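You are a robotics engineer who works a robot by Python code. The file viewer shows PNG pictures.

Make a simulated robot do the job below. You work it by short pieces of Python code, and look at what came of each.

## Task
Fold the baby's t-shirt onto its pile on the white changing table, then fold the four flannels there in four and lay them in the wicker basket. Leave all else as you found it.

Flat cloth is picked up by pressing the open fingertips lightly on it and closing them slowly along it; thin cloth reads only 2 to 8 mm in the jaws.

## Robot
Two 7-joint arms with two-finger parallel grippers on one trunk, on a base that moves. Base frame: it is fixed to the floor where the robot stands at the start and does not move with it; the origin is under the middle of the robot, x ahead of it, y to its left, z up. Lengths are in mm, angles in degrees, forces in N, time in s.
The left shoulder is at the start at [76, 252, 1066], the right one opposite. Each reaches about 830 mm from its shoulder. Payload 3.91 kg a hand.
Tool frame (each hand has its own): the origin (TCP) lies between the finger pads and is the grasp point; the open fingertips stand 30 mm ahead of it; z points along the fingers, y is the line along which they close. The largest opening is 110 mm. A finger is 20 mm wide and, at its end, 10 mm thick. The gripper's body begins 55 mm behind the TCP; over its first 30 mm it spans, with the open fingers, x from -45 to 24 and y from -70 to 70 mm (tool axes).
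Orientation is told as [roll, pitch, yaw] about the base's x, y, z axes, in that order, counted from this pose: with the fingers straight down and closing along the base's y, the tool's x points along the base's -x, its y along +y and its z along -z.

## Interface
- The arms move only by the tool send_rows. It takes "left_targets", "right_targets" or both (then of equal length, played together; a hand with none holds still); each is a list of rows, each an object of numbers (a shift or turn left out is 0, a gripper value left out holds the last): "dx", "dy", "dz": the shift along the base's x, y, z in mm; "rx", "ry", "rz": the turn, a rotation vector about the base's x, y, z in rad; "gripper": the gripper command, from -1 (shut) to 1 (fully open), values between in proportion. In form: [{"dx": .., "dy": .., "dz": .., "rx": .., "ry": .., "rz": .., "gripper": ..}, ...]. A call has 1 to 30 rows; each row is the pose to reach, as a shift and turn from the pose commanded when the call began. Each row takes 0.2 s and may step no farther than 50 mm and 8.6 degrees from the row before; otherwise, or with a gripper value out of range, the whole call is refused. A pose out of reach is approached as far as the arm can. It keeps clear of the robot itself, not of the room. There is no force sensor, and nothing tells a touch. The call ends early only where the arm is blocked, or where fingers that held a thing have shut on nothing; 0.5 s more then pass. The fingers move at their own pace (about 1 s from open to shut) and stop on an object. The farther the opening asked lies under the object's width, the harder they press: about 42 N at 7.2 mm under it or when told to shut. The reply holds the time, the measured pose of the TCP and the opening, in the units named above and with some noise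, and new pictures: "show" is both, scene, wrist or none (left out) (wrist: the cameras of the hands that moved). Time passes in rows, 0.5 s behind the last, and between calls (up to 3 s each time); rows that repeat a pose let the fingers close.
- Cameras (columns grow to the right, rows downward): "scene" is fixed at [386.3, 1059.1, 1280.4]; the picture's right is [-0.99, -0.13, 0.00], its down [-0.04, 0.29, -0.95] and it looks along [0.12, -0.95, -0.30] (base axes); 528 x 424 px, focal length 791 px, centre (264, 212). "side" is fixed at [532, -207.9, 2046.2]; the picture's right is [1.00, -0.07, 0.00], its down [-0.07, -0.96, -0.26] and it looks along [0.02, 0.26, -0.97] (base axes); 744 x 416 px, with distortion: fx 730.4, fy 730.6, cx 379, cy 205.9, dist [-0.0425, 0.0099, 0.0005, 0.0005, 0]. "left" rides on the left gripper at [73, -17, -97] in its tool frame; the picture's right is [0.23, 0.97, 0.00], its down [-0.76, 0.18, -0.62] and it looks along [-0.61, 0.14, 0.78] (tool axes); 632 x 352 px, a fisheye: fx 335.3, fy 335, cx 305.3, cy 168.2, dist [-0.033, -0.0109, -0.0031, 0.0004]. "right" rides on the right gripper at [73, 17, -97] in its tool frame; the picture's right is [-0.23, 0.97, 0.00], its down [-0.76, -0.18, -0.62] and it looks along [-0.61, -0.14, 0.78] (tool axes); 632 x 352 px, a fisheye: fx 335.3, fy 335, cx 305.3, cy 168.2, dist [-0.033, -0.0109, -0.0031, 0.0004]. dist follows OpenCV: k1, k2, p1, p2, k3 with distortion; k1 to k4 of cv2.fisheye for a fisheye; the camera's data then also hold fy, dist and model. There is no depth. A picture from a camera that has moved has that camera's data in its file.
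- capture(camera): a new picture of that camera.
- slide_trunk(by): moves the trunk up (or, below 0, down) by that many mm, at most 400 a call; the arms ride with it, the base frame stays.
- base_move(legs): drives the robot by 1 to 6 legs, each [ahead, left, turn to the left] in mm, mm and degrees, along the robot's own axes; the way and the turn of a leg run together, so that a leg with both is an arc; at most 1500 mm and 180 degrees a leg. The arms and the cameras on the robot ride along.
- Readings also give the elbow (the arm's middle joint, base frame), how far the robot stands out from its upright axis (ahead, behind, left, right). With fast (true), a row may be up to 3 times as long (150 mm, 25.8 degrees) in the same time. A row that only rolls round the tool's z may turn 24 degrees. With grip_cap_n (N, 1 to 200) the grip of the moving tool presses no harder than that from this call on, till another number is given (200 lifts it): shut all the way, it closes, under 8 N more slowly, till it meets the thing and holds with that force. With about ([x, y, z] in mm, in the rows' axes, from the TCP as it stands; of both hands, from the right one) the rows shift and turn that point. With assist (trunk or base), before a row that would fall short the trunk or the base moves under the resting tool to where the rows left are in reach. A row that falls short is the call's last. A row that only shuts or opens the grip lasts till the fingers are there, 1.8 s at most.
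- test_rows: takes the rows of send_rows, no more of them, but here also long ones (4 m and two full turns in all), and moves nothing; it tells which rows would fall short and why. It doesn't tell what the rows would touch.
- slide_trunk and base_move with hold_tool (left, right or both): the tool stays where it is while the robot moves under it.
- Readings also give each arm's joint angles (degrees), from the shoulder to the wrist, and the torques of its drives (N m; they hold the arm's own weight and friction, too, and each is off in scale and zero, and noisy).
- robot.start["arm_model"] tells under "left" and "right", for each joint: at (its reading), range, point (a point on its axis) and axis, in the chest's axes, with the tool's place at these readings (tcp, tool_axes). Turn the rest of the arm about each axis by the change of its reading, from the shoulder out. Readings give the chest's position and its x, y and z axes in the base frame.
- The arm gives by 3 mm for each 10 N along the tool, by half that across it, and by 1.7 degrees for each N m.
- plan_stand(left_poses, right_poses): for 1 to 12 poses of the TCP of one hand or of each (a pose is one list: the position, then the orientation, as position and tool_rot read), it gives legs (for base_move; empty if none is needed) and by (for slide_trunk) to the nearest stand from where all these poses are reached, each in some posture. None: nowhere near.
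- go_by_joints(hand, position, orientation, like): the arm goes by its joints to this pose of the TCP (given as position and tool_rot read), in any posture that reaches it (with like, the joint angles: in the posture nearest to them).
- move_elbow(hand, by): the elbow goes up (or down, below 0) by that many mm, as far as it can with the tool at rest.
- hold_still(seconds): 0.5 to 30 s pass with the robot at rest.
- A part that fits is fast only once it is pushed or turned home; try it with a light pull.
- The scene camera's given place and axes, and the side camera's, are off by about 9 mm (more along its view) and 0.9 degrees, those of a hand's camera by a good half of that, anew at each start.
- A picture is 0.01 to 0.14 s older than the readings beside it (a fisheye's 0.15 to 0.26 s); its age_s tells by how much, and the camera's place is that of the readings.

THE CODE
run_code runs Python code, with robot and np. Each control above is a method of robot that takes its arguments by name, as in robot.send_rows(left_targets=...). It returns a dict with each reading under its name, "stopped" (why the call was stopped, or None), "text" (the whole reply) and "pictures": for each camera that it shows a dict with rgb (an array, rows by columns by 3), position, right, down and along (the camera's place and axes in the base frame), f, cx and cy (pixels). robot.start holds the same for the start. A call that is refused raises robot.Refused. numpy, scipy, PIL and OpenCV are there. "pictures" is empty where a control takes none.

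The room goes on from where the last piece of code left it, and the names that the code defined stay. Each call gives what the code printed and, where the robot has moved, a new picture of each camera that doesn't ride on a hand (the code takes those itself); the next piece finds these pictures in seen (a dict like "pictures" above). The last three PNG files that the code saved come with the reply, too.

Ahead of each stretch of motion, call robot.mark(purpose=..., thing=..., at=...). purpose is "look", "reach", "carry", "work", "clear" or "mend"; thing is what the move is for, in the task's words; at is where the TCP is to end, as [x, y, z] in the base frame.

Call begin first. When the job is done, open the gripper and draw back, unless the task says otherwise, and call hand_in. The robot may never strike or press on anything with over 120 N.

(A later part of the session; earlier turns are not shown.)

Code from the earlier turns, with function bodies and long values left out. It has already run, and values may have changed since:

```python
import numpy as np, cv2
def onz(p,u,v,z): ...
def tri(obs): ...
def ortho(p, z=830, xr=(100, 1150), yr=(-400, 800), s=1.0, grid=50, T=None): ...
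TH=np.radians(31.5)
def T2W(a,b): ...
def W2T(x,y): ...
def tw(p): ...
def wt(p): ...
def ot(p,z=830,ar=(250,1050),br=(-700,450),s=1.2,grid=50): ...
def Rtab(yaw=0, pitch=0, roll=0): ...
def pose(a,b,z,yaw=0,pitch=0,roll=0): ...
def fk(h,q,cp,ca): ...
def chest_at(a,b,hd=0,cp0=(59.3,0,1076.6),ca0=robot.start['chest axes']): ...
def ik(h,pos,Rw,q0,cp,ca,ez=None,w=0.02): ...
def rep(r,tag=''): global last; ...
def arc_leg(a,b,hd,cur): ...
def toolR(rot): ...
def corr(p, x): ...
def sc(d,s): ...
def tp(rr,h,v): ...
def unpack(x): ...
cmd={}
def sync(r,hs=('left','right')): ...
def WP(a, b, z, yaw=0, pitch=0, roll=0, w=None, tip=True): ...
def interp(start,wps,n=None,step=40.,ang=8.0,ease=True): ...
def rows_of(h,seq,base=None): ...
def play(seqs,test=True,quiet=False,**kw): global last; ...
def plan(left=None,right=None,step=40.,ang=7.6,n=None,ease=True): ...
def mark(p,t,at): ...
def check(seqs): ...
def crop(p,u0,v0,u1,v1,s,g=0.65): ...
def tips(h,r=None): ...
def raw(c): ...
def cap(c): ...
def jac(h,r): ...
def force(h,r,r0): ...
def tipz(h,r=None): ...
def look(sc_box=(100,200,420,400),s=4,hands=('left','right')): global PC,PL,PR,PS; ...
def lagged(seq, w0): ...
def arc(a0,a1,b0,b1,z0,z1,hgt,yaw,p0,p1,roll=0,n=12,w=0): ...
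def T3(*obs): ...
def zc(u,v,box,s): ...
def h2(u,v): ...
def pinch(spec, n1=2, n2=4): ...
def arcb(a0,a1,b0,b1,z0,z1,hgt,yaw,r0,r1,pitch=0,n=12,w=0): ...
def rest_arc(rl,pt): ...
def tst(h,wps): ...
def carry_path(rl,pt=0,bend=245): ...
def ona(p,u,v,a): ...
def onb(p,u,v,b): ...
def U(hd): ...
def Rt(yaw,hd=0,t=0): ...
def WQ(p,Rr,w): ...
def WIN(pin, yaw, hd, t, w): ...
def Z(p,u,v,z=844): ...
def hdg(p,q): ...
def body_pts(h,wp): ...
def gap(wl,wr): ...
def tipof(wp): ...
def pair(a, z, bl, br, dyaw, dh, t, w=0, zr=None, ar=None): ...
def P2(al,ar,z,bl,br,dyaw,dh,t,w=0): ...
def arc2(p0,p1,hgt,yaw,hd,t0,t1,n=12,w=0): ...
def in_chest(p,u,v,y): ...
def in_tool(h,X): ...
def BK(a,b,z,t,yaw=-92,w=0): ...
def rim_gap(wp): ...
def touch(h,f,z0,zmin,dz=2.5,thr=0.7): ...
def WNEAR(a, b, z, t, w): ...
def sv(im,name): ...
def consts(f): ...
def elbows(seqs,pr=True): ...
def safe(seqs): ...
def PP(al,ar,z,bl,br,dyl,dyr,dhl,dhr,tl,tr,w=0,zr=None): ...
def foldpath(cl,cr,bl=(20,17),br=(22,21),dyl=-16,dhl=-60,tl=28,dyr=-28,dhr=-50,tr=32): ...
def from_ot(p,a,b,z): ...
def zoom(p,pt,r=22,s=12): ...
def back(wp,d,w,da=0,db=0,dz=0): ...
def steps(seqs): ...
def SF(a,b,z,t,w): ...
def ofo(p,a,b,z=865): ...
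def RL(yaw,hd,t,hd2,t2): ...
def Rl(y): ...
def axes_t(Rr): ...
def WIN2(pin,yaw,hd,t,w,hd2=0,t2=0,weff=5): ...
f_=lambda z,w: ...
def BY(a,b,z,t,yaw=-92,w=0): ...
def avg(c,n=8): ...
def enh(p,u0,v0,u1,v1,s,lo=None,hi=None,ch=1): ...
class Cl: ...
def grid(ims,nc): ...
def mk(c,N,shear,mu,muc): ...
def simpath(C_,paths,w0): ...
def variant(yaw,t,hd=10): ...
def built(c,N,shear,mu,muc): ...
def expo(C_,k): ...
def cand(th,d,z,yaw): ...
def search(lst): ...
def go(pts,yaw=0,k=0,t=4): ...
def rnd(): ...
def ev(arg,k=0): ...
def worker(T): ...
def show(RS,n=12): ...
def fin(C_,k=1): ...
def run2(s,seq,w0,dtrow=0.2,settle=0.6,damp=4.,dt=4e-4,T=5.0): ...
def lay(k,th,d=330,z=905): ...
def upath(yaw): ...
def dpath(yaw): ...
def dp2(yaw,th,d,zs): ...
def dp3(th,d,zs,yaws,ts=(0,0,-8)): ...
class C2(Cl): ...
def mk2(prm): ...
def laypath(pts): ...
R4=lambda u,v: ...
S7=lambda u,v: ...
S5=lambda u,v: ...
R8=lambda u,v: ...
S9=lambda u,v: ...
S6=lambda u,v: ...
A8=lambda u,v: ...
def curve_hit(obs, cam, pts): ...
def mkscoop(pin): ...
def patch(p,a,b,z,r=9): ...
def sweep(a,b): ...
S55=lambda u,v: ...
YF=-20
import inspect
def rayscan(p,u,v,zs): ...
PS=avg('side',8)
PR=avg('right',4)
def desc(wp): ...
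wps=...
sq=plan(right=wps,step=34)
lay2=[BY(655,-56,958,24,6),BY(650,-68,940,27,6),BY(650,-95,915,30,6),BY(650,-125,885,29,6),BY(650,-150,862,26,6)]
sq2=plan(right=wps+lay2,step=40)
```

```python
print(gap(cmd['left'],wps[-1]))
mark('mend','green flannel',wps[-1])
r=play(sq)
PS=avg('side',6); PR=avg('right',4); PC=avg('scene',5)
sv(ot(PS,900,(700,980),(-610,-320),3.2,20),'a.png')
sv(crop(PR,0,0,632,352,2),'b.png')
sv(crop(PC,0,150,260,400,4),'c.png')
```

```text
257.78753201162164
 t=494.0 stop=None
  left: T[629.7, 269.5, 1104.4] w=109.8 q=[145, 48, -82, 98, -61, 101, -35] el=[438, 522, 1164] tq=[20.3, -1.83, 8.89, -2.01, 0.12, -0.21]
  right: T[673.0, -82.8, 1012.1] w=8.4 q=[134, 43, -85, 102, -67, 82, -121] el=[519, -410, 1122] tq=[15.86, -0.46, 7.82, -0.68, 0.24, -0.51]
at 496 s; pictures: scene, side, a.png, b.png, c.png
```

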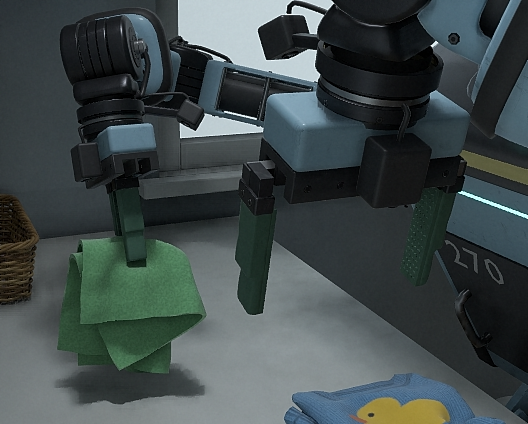

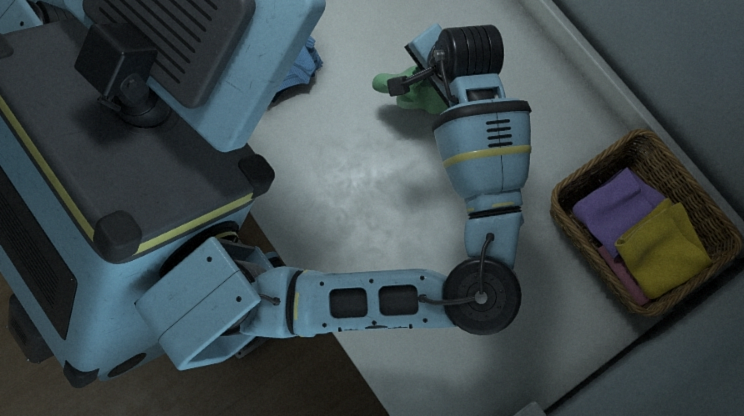

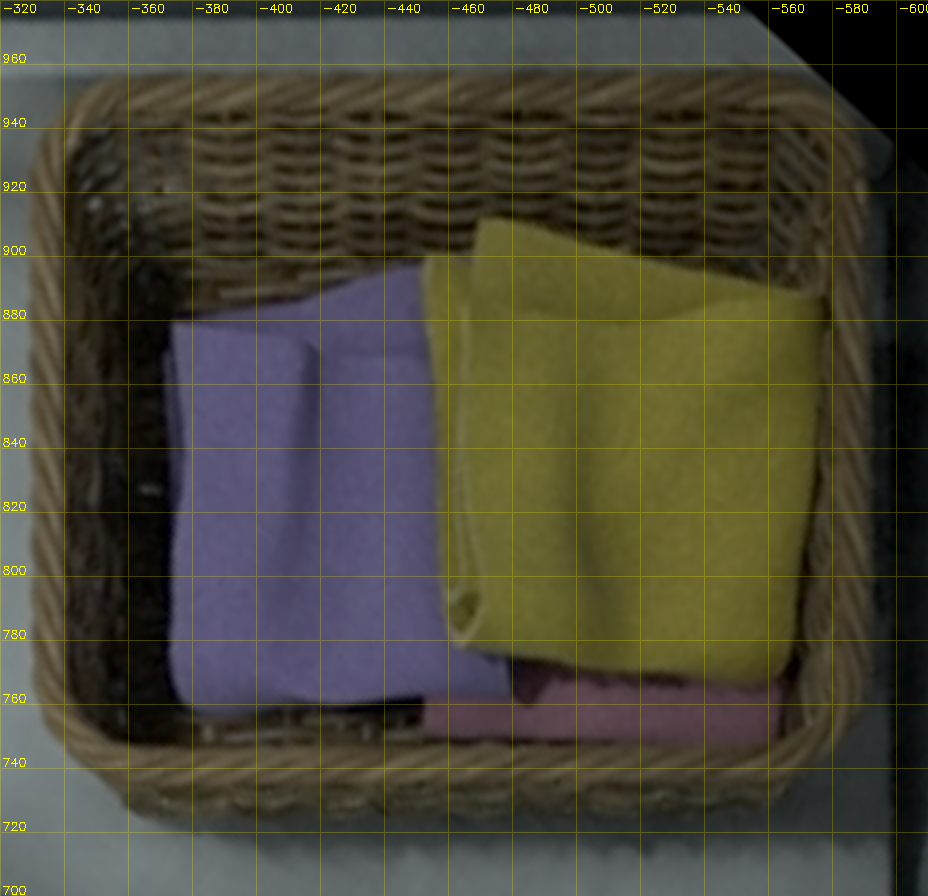

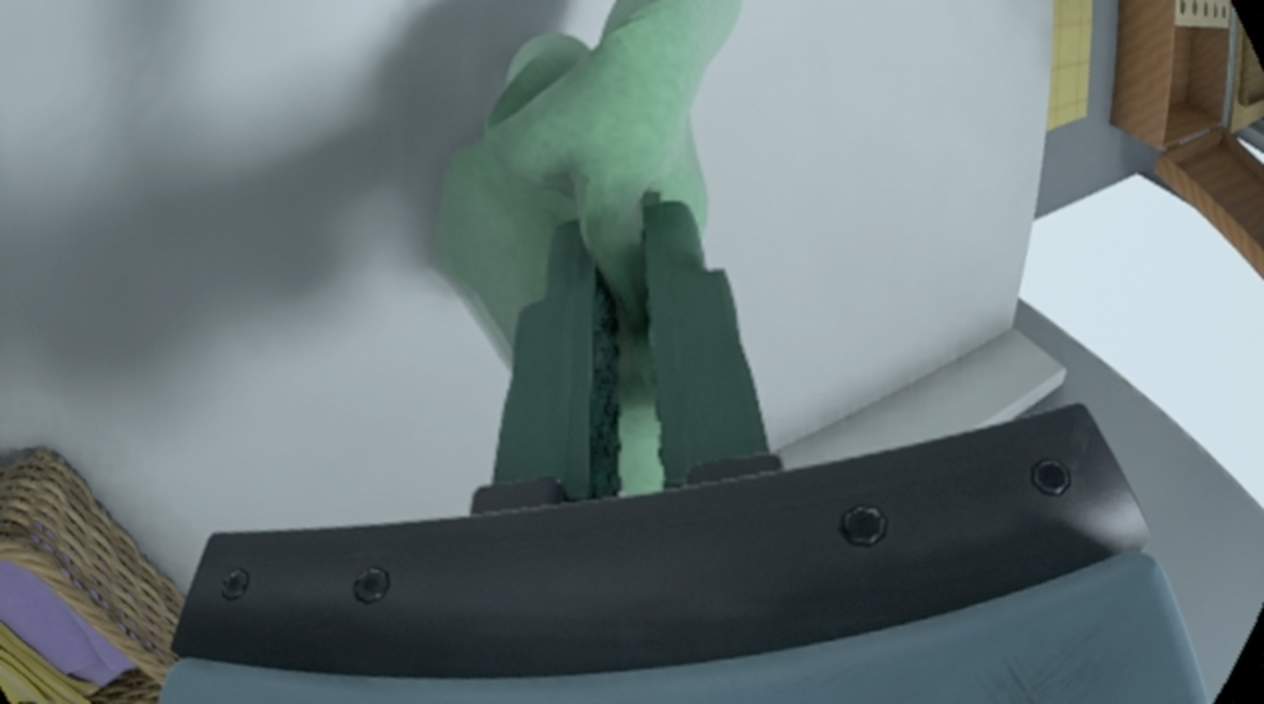

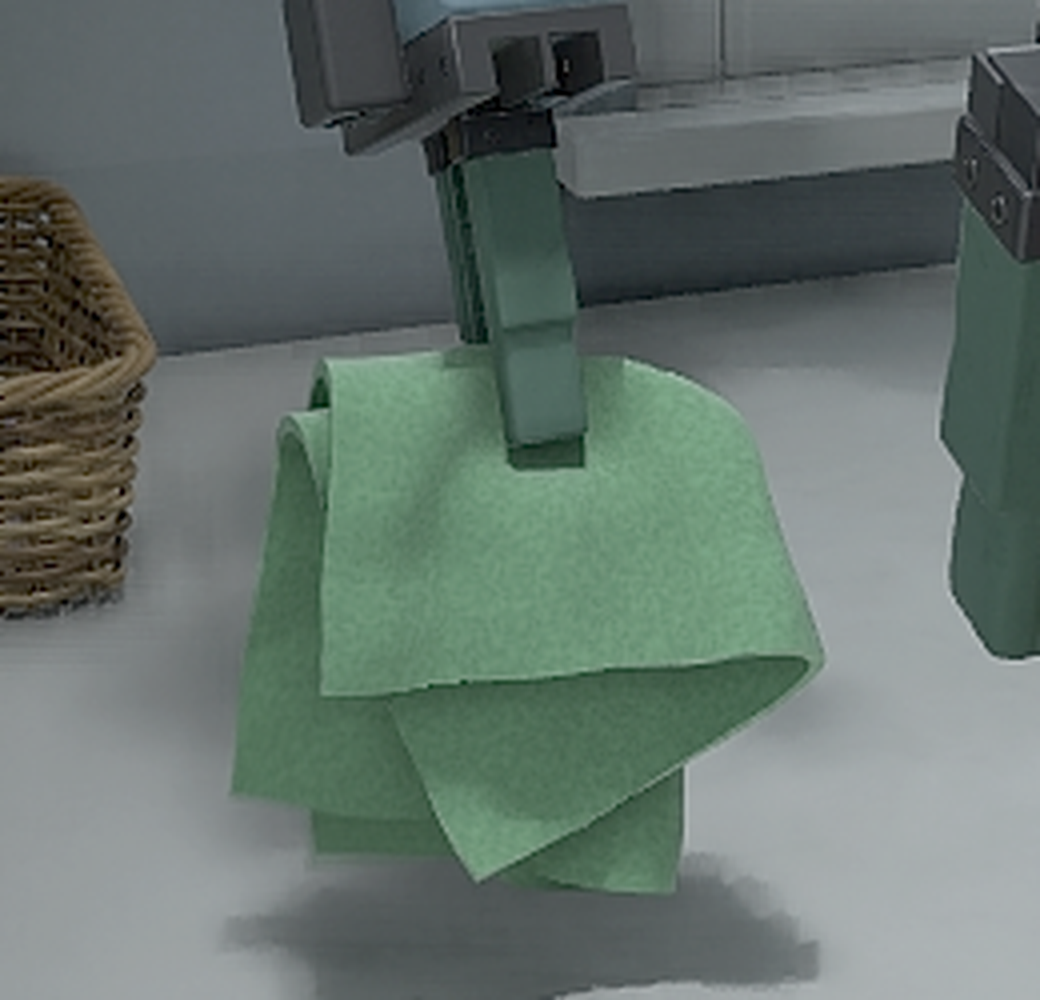

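```python
lay2=[BY(658,-12,980,22,5),BY(650,6,964,23,4),BY(646,-8,946,26,3),BY(640,-40,920,30,2),BY(634,-74,888,29,1),BY(630,-100,862,25,0)]
sq=plan(right=lay2,step=22)
print(len(sq['right']),safe(sq),gap(cmd['left'],lay2[1]))
mark('mend','green flannel',lay2[-1])
r=play(sq)
PS=avg('side',6); PR=avg('right',4); PC=avg('scene',5)
sv(ot(PS,850,(520,780),(-200,80),3.4,20),'a.png')
sv(crop(PR,0,0,632,352,2),'b.png')
sv(crop(PC,40,270,300,424,4),'c.png')
```

```text
11 None 199.93484189377634
 t=498.4 stop=None
  left: T[629.5, 269.5, 1104.4] w=109.8 q=[145, 48, -82, 98, -61, 101, -35] el=[438, 523, 1164] tq=[20.24, -2.82, 8.66, -1.97, 0.12, -0.12]
  right: T[630.3, -113.0, 888.8] w=8.4 q=[122, 55, -91, 118, -79, 66, -116] el=[479, -462, 1066] tq=[13.23, -0.13, 6.81, -0.27, 0.16, -0.02]
at 499 s; pictures: scene, side, a.png, b.png, c.png
```

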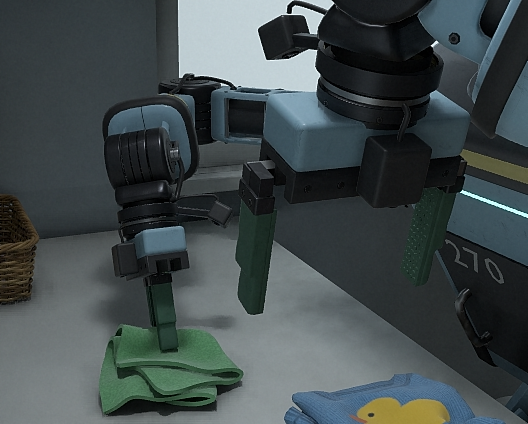

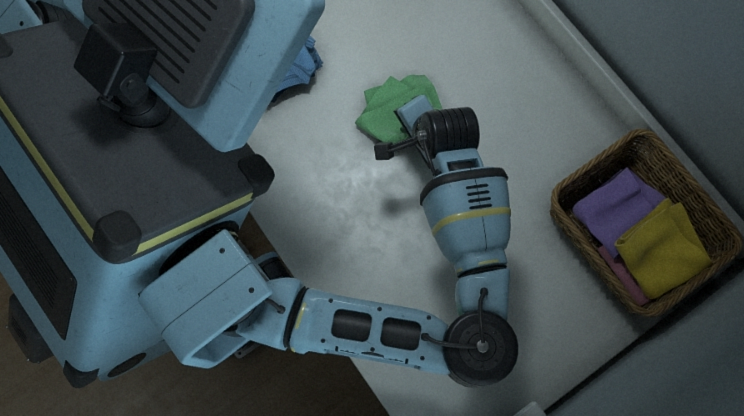

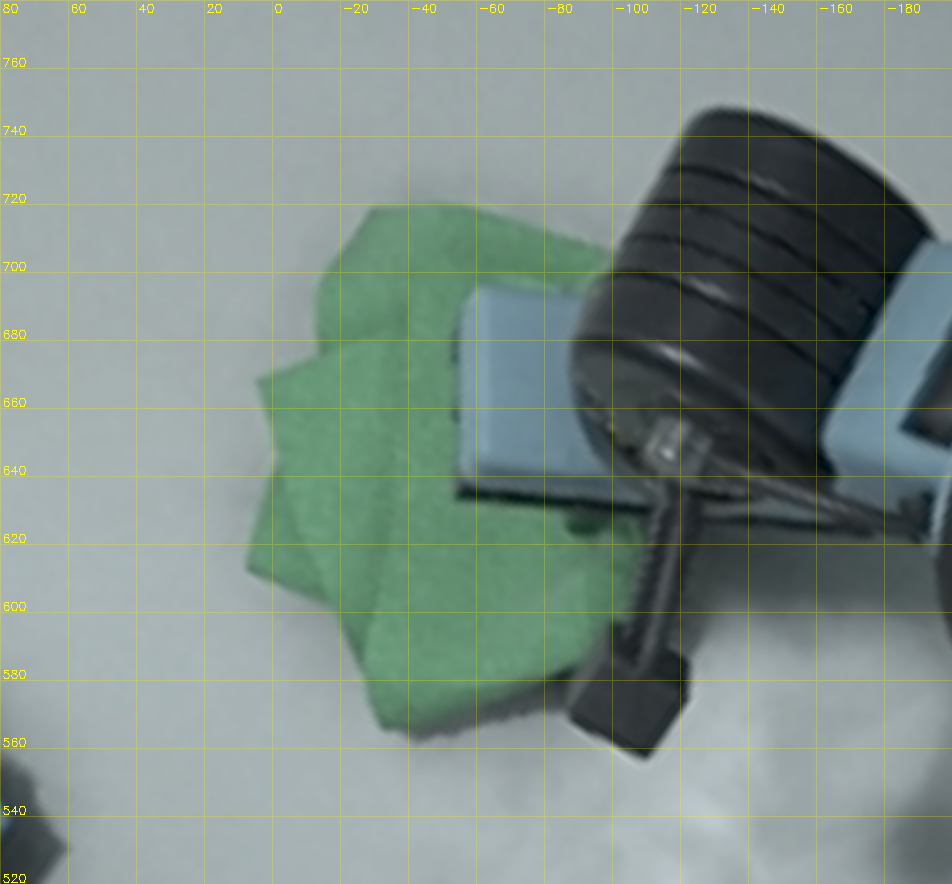

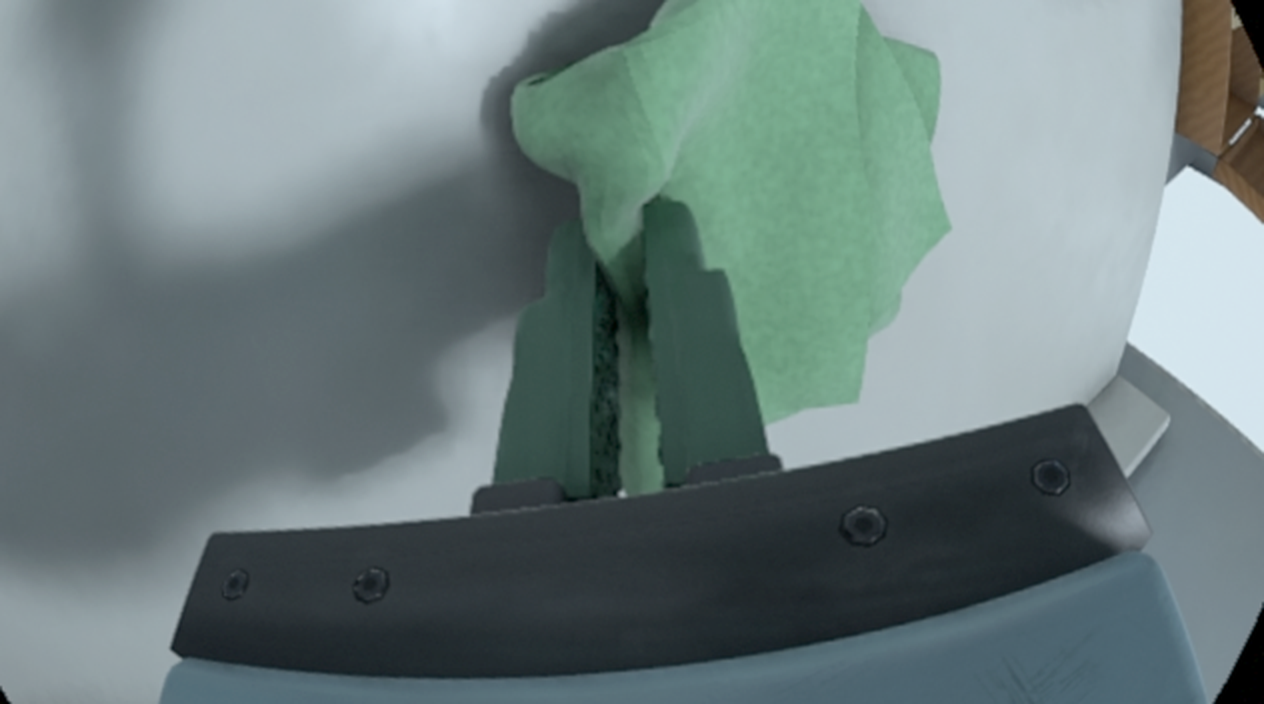

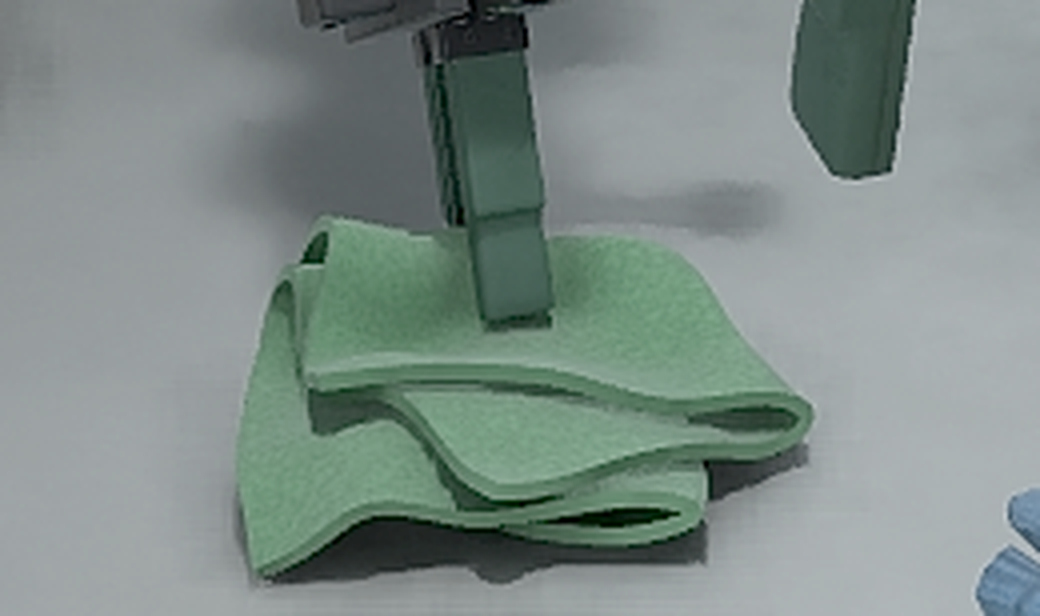

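```python
PC=avg('scene',10); PR=avg('right',6); PS=avg('side',10)
def sC(u,v): return (PC,40+u/4,270+v/4)
def sR(u,v): return (PR,u/2,v/2)
print('l3 corner'); T3(sC(495,492),sR(951,228))
print('c_low'); T3(sC(703,515),sR(939,62))
print('l2 corner'); T3(sC(257,572),sR(859,402))
def onB(p,u,v,b):
    # point on the ray at table-b
    p1=wt(onz(p,u,v,900)); p2=wt(onz(p,u,v,850)); t=(b-p1[1])/(p2[1]-p1[1]); return np.round(p1+t*(p2-p1),1)
for nm,(u,v),b in [('top corner',(310,377),-36),('top edge mid',(480,366),-35),('top edge',(600,385),-32),('top edge2',(690,402),-29),('closed',(805,405),-31),('l3 edge',(600,462),-8),('l3 edge2',(700,445),-20),('l2 edge',(600,500),3),('l2 edge2',(380,505),-14),('l3 side',(395,392),-30),('l3 side2',(440,445),-12)]:
    print(nm,onB(*sC(u,v),b))
sv(enh(PC,90,315,255,424,6),'a.png')
sv(enh(PR,300,0,500,230,4),'b.png')
```

```text
l3 corner
[666.6   1.7 868. ] [0.2, 0.2]
c_low
[616.4  11.3 855.4] [1.4, 1.4]
l2 corner
[728.2 -23.1 851.2] [8.1, 8.1]
top corner [703.2 -36.  888.9]
top edge mid [658.9 -35.  883.5]
top edge [627.2 -32.  872.9]
top edge2 [603.  -29.  864.4]
closed [568.9 -31.  855.3]
l3 edge [635.7  -8.  864.6]
l3 edge2 [603.7 -20.  856.3]
l2 edge [639.6   3.  860.4]
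l2 edge2 [692.  -14.  861.6]
l3 side [683.  -30.  883.4]
l3 side2 [676.7 -12.  876.3]
at 499 s; pictures: a.png, b.png
```

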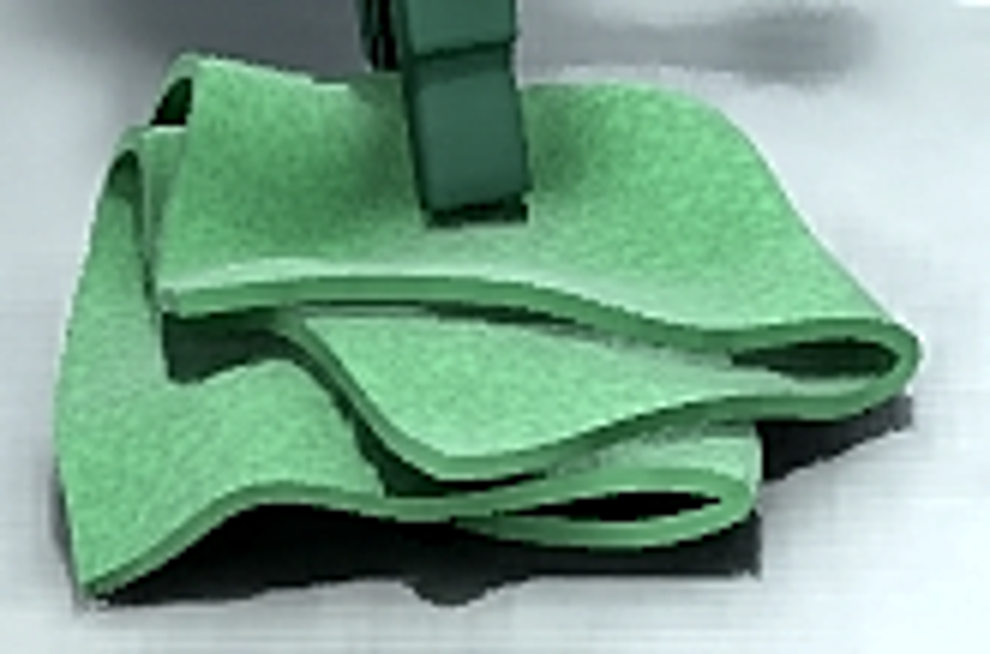

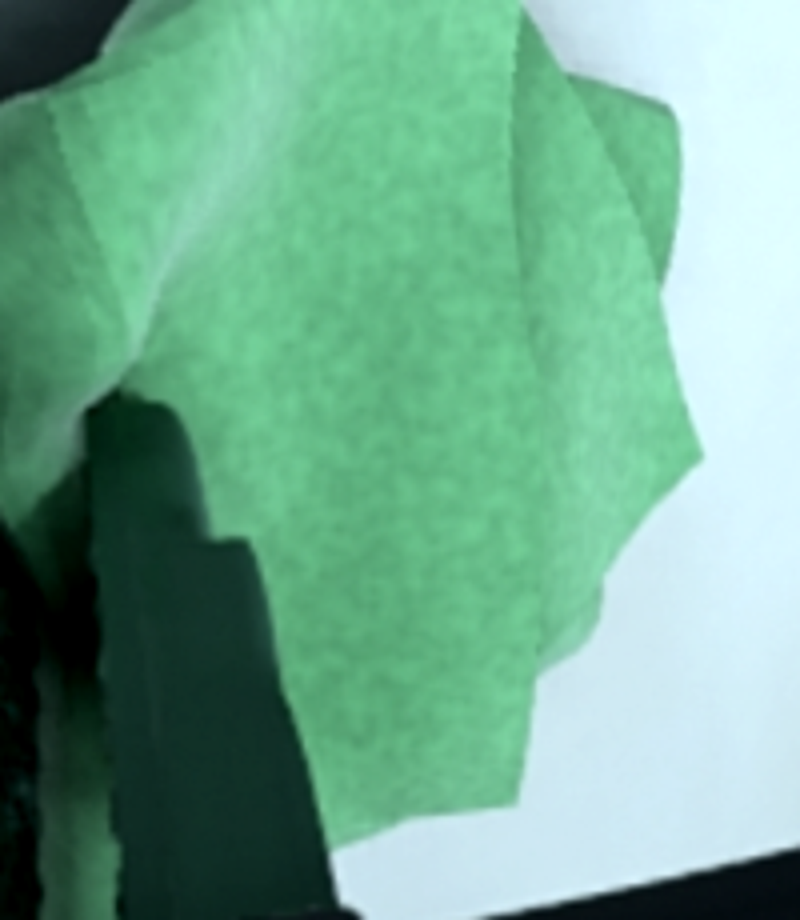

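```python
Y,HD=0,-90
rel=[BY(630,-102,863,20,0,18),BY(630,-106,866,13,0,28),BY(631,-108,878,7,0,32),BY(634,-100,902,2,0,38),BY(642,-66,915,-4,0,46),WIN([648,-60,905],0,-90,8,48)]
sq=plan(right=rel,step=16)
print(len(sq['right']),safe(sq))
mark('mend','green flannel',rel[-1])
r=play(sq)
PS=avg('side',6); PR=avg('right',5); PC=avg('scene',8)
sv(crop(PR,0,0,632,352,2),'b.png')
sv(enh(PC,80,300,260,424,5.5),'c.png')
```

```text
9 None
 t=500.8 stop=None
  left: T[629.7, 269.5, 1104.4] w=109.8 q=[145, 48, -82, 98, -61, 101, -35] el=[439, 522, 1164] tq=[20.02, -2.07, 8.43, -1.82, 0.25, -0.17]
  right: T[648.4, -31.7, 930.8] w=47.5 q=[136, 23, -98, 101, -79, 93, -100] el=[567, -302, 1136] tq=[16.23, 0.44, 6.93, -1.28, -0.14, 0.06]
at 501 s; pictures: scene, side, b.png, c.png
```

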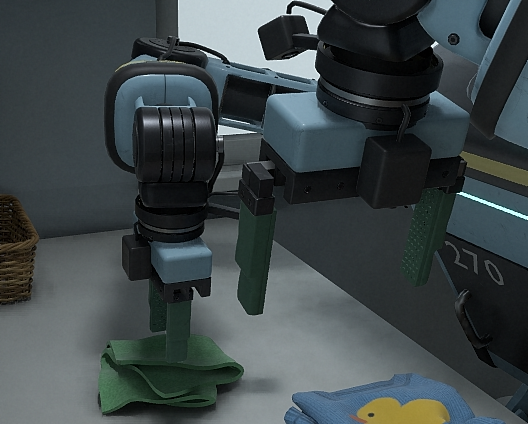

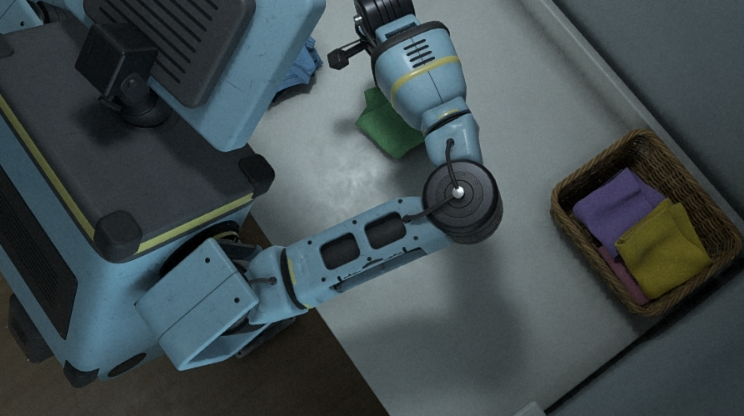

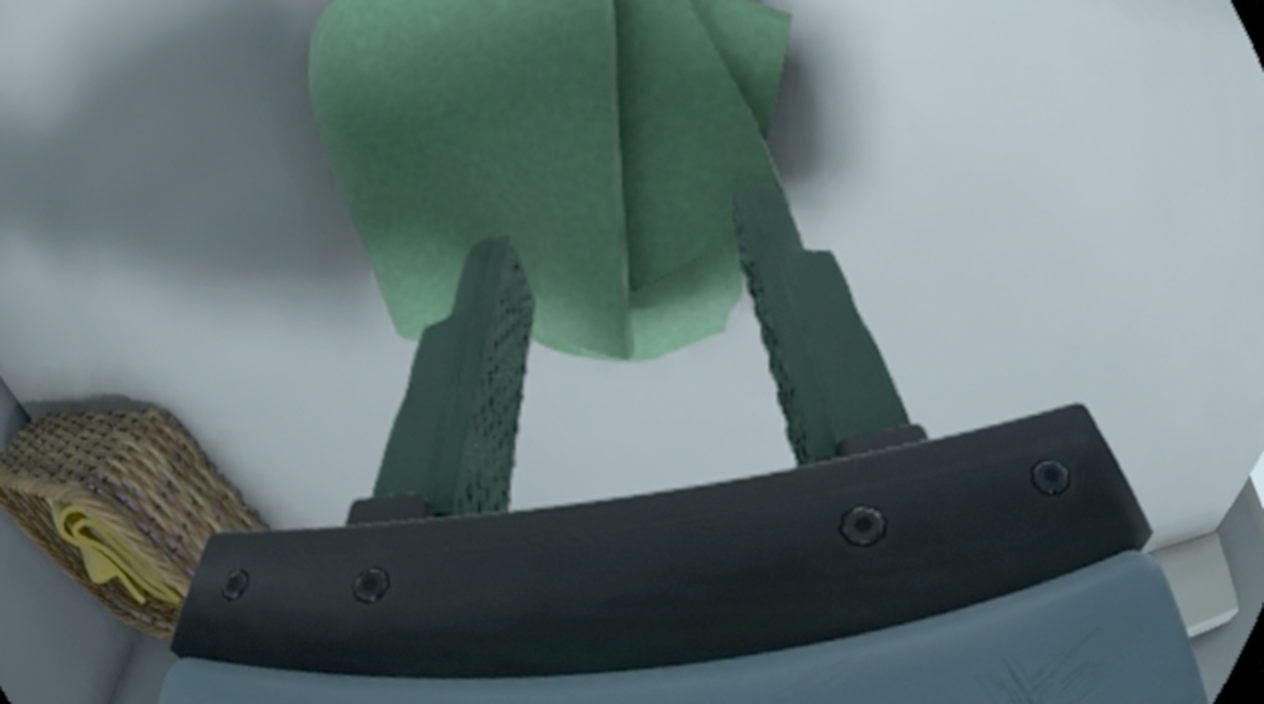

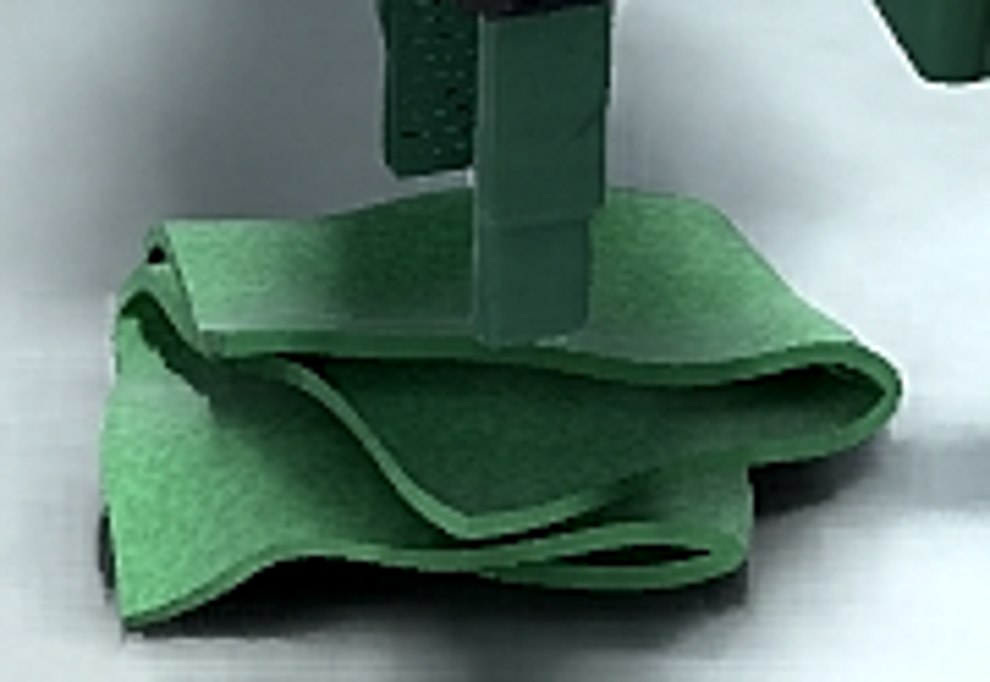

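```python
def sC(u,v): return (PC,80+u/5.5,300+v/5.5)
print('top corner'); T3(sC(200,335),sR(633,359))
print('c_low'); T3(sC(748,545),sR(791,15))
print('l2 corner'); T3(sC(122,620),sR(724,331))
print('nose far'); T3(sC(160,225),sR(399,333))
def edgefit(pc_pts, rp):
    # intersect scene rays with the plane of two wrist rays
    o=wt(PR['position']); A=wt(onz(PR,rp[0][0]/2,rp[0][1]/2,860))-o; B=wt(onz(PR,rp[1][0]/2,rp[1][1]/2,860))-o; n=np.cross(A,B)
    for u,v in pc_pts:
        c=sC(u,v); p1=wt(onz(*c,900)); p2=wt(onz(*c,850)); t=np.dot(o-p1,n)/np.dot(p2-p1,n); print(np.round(p1+t*(p2-p1),1))
print('top edge'); edgefit([(300,332),(420,337),(600,352),(680,362)],[(613,0),(628,280)])
print('l3 edge'); edgefit([(470,515),(540,500),(620,465),(690,450)],[(693,0),(778,175)])
print([np.round(wt(onz(PR,u/2,v/2,875)),0) for u,v in [(310,60),(350,200),(399,333)]])
```

```text
top corner
[699.5 -49.2 883.5] [2.4, 2.4]
c_low
[613.9   9.1 853.2] [0.1, 0.1]
l2 corner
[723.2 -25.2 843.6] [0.3, 0.3]
nose far
[ 689.4 -129.2  868.9] [0.4, 0.4]
top edge
[683.1 -45.2 884.7]
[660.8 -41.6 880.9]
[626.7 -36.4 873.3]
[611.2 -34.1 869.1]
l3 edge
[665.3   2.5 867.4]
[650.5  -1.8 865. ]
[633.4  -6.3 866.1]
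[617.8 -10.7 863.6]
[array([ 592., -111.,  875.]), array([ 635., -118.,  875.]), array([ 684., -124.,  875.])]
at 501 s; pictures: none, as the robot has not moved
```

```python
pin=[645,-62,871.5]
s_dn=plan(right=[WIN(pin,0,-90,8,48)],step=14)['right']
cl=[WIN(pin,0,-90,8,w) for w in (43,36,29,22,15,8,0,0)]
seq=list(s_dn)+lagged(cl,48)
print([ (np.round(tipof(w),0).tolist(),w[2]) for w in seq])
mark('mend','green flannel',seq[-1])
r=play({'right':seq})
PR=avg('right',4); PC=avg('scene',8)
sv(crop(PR,0,0,632,352,2),'b.png')
sv(enh(PC,80,300,260,424,5.5),'c.png')
```

```text
[([647.0, -37.0, 891.0], 48.0), ([646.0, -38.0, 879.0], 48.0), ([645.0, -38.0, 868.0], 48.0), ([645.0, -41.0, 869.0], 48), ([645.0, -44.0, 869.0], 43), ([645.0, -48.0, 869.0], 36), ([645.0, -51.0, 870.0], 29), ([645.0, -55.0, 870.0], 22), ([645.0, -58.0, 871.0], 15), ([645.0, -60.0, 871.0], 8), ([645.0, -60.0, 871.0], 0), ([645.0, -60.0, 871.0], 0)]
 t=503.6 stop=None
  left: T[629.6, 269.5, 1104.4] w=109.8 q=[145, 48, -82, 98, -61, 101, -35] el=[437, 522, 1163] tq=[20.47, -2.34, 8.41, -2.24, 0.13, -0.12]
  right: T[645.3, -54.6, 901.0] w=2.7 q=[133, 26, -99, 105, -83, 91, -100] el=[564, -324, 1120] tq=[16.76, -0.76, 6.8, -0.92, -0.02, 0.1]
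at 504 s; pictures: scene, side, b.png, c.png
```

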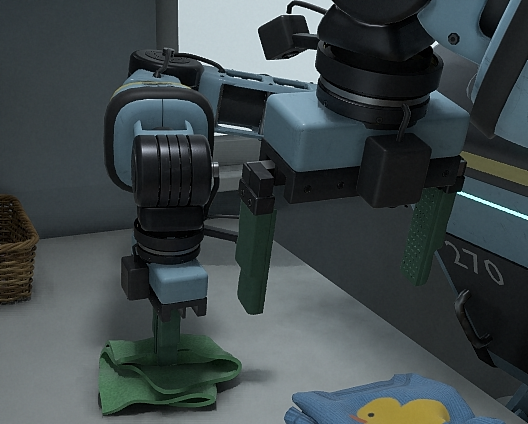

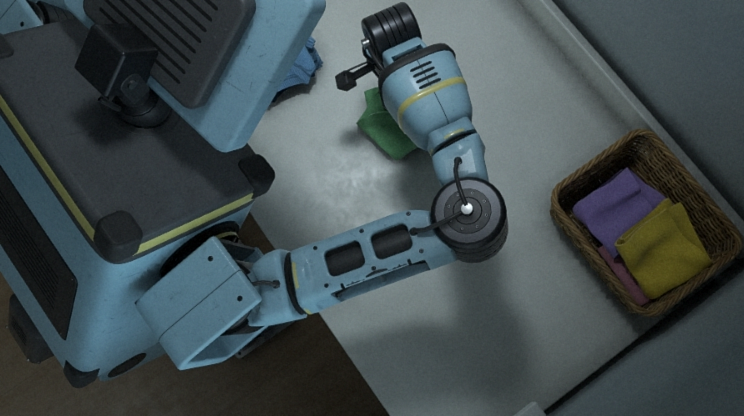

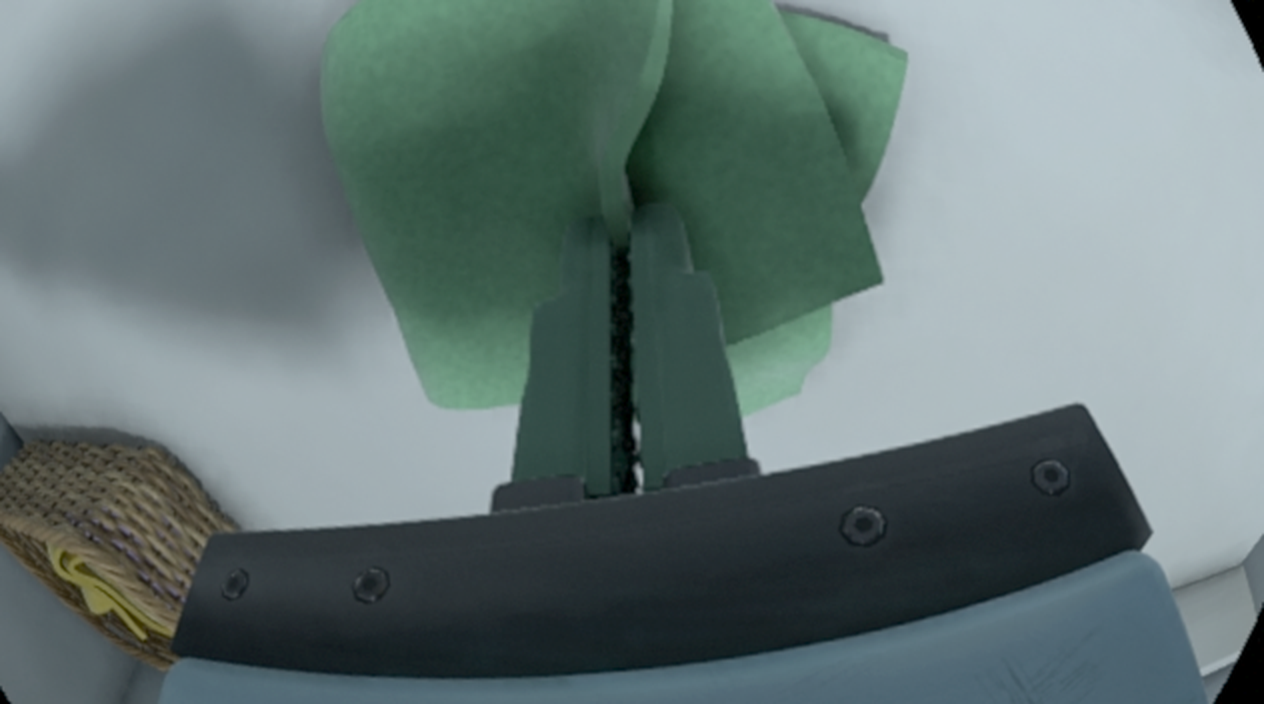

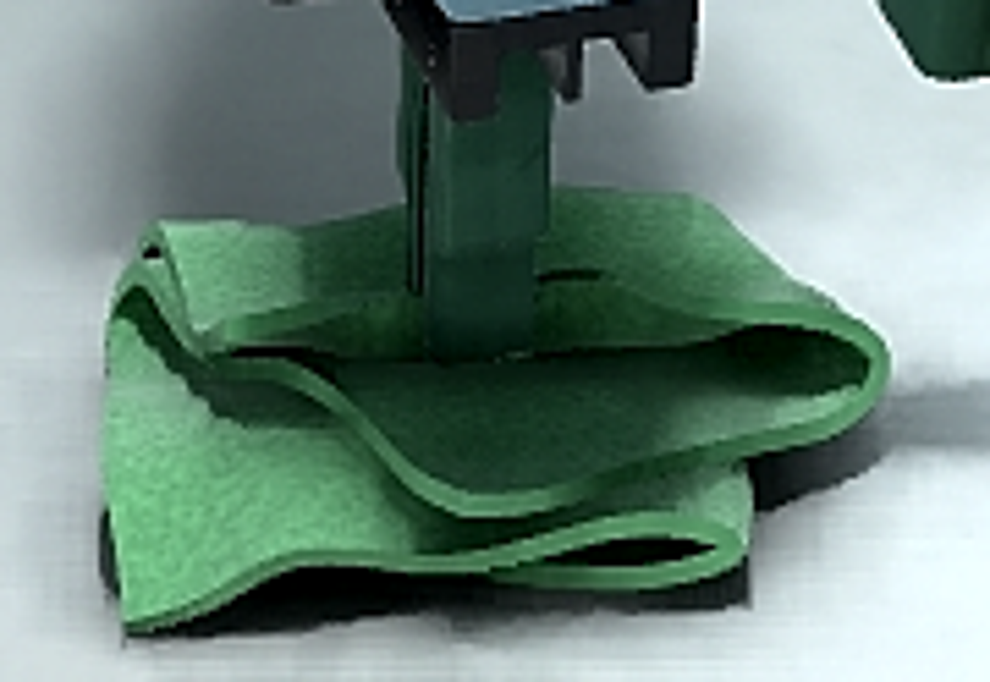

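```python
def RP(a,b,z,yaw,hd,t,w=0): return WQ([a,b,z],Rt(yaw,hd,t),w)
up=[RP(643,-72,905,-3,-90,4),RP(640,-100,970,-12,90,2),RP(640,-125,1050,-25,90,8),RP(640,-135,1120,-35,90,12)]
sq=plan(right=up,step=26)
print(len(sq['right']),safe(sq))
mark('mend','green flannel',up[-1])
r=play(sq)
PS=avg('side',6); PR=avg('right',4); PC=avg('scene',8)
sv(crop(PR,0,0,632,352,2),'b.png')
sv(crop(PC,20,60,300,424,2.7),'c.png')
sv(crop(PS,300,0,540,240,3.5),'a.png')
```

```text
11 None
 t=506.4 stop=None
  left: T[629.8, 269.7, 1104.2] w=109.8 q=[145, 48, -82, 98, -61, 101, -35] el=[438, 523, 1164] tq=[20.59, -1.84, 8.79, -1.89, 0.07, -0.13]
  right: T[640.9, -141.1, 1149.1] w=2.7 q=[153, 43, -86, 95, -57, 102, -82] el=[485, -412, 1205] tq=[13.78, -2.68, 6.1, -2.41, -0.08, -0.33]
at 509 s; pictures: scene, side, b.png, c.png, a.png
```

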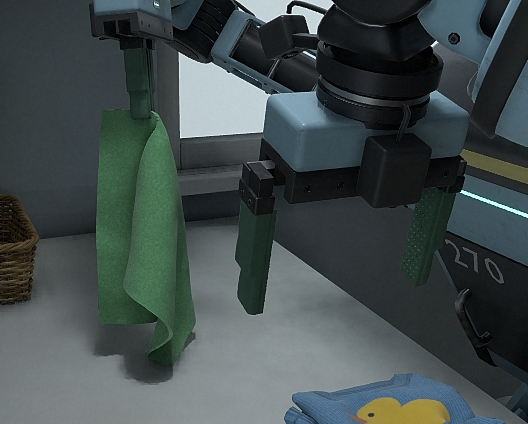

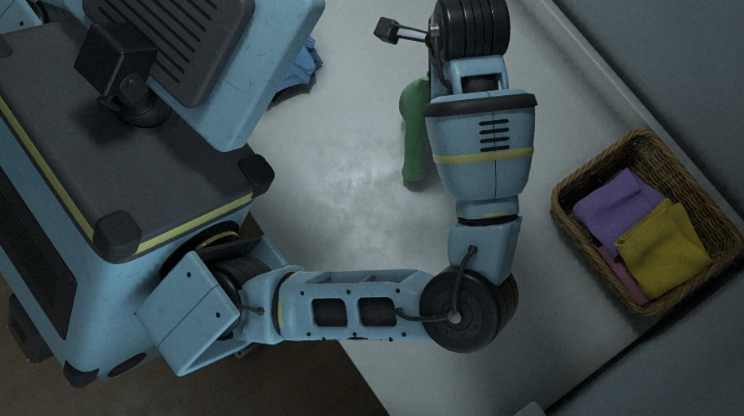

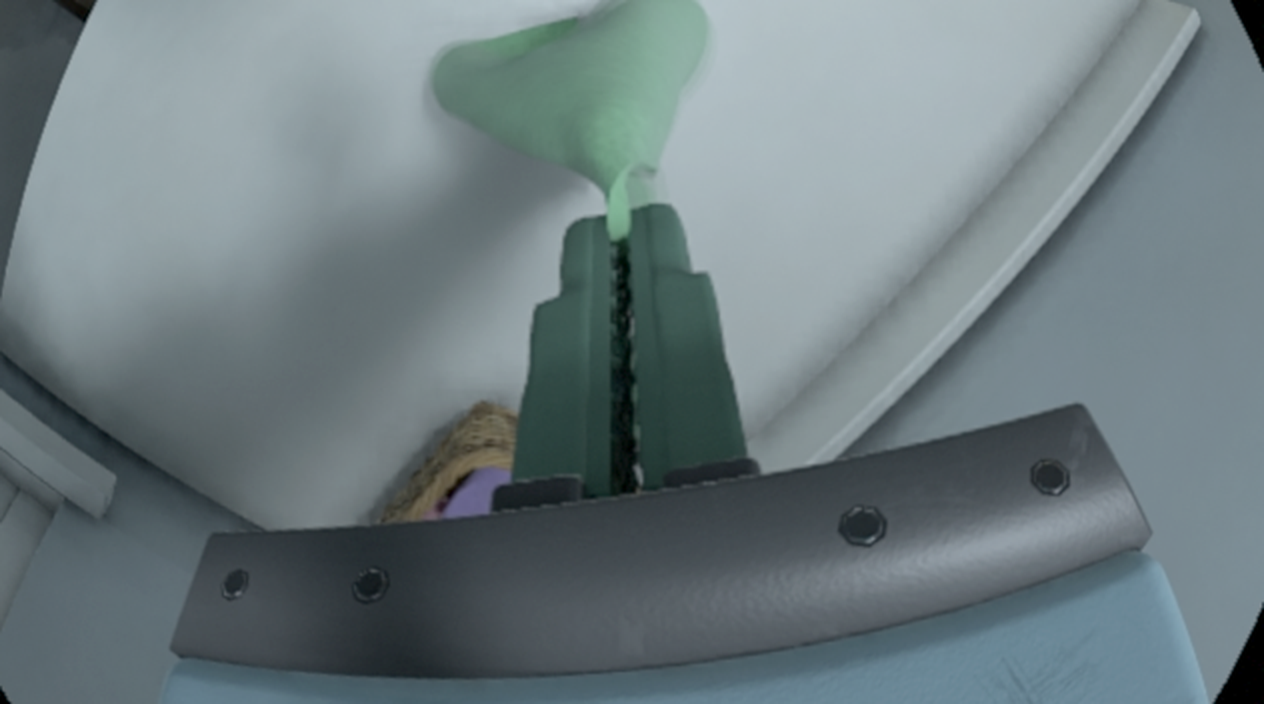

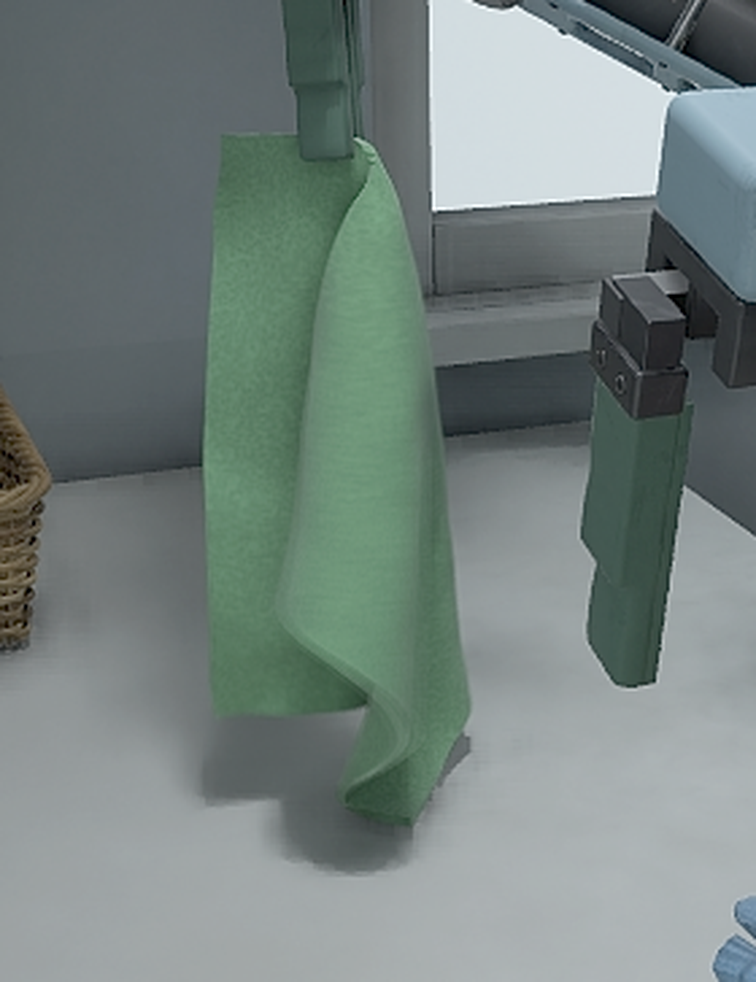

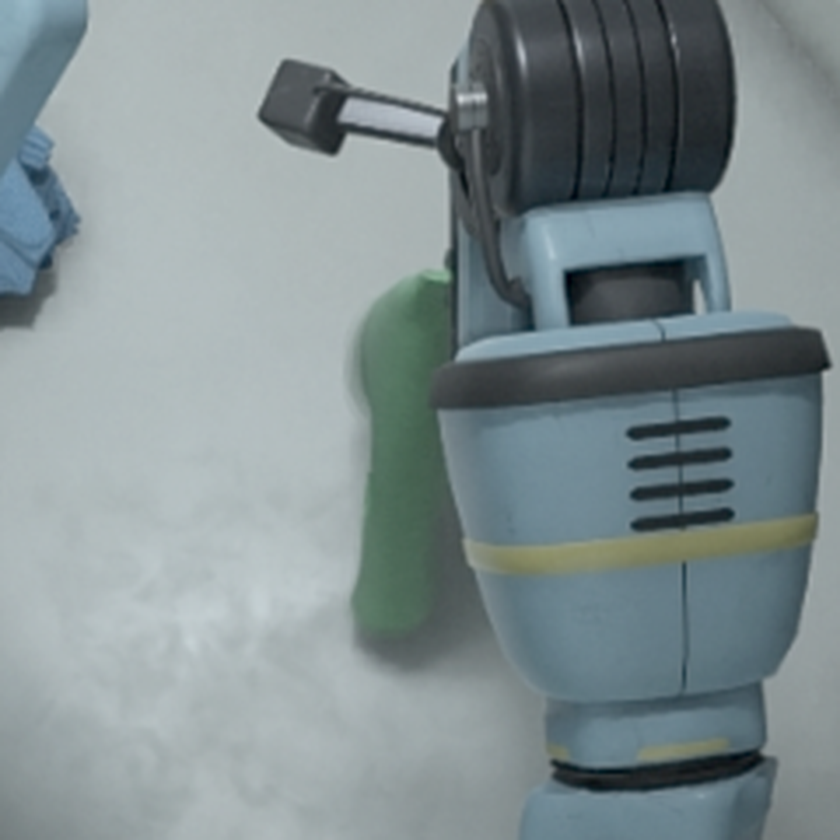

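```python
lay=[RP(645,-80,1148,-22,90,14),RP(652,5,1142,-6,90,16),RP(654,20,1114,0,90,18),RP(656,-12,1080,0,90,22),RP(658,-78,1012,0,90,28),RP(660,-148,938,0,90,32),RP(660,-205,884,0,90,32),RP(660,-230,863,0,90,28)]
sq=plan(right=lay,step=27)
print(len(sq['right']),safe(sq),min(gap(cmd['left'],w) for w in sq['right']))
check(sq)
```

```text
20 None 132.5928061076209
right 20 err 0.0 q [117, 70, -86, 108, -70, 72, -142] elbow b -512.0 -307.0 z 1056.0 end [ 409. -512. 1056.]
every row is in reach
at 510 s; pictures: scene, side
```

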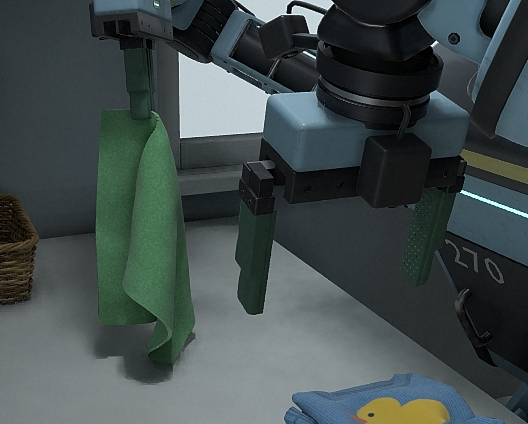

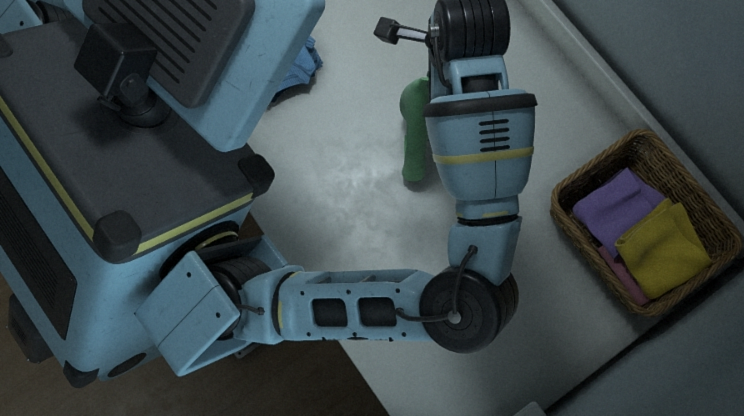

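```python
lay=[RP(645,-75,1148,-22,90,14),RP(652,12,1142,-6,90,16),RP(654,28,1114,0,90,18),RP(656,-4,1080,0,90,22),RP(657,-70,1012,0,90,27),RP(658,-140,938,0,90,30),RP(658,-197,884,0,90,30),RP(658,-222,863,0,90,27)]
sq=plan(right=lay,step=27)
print(min(rim_gap(w) for w in sq['right']),safe(sq))
mark('mend','green flannel',lay[-1])
r=play(sq)
PS=avg('side',6); PR=avg('right',4); PC=avg('scene',8)
sv(crop(PR,0,0,632,352,2),'b.png')
sv(crop(PC,40,250,340,424,3.5),'c.png')
sv(ot(PS,845,(440,780),(-280,80),2.6,20),'a.png')
```

```text
92 None
 t=514.6 stop=None
  left: T[629.5, 269.6, 1104.4] w=109.8 q=[145, 48, -82, 98, -61, 100, -35] el=[438, 523, 1165] tq=[20.69, -2.77, 8.69, -2.24, 0.07, -0.13]
  right: T[658.0, -235.2, 889.4] w=2.7 q=[116, 69, -84, 109, -72, 73, -140] el=[413, -510, 1053] tq=[12.94, 1.14, 6.99, 0.71, 0.22, -0.25]
at 515 s; pictures: scene, side, b.png, c.png, a.png
```

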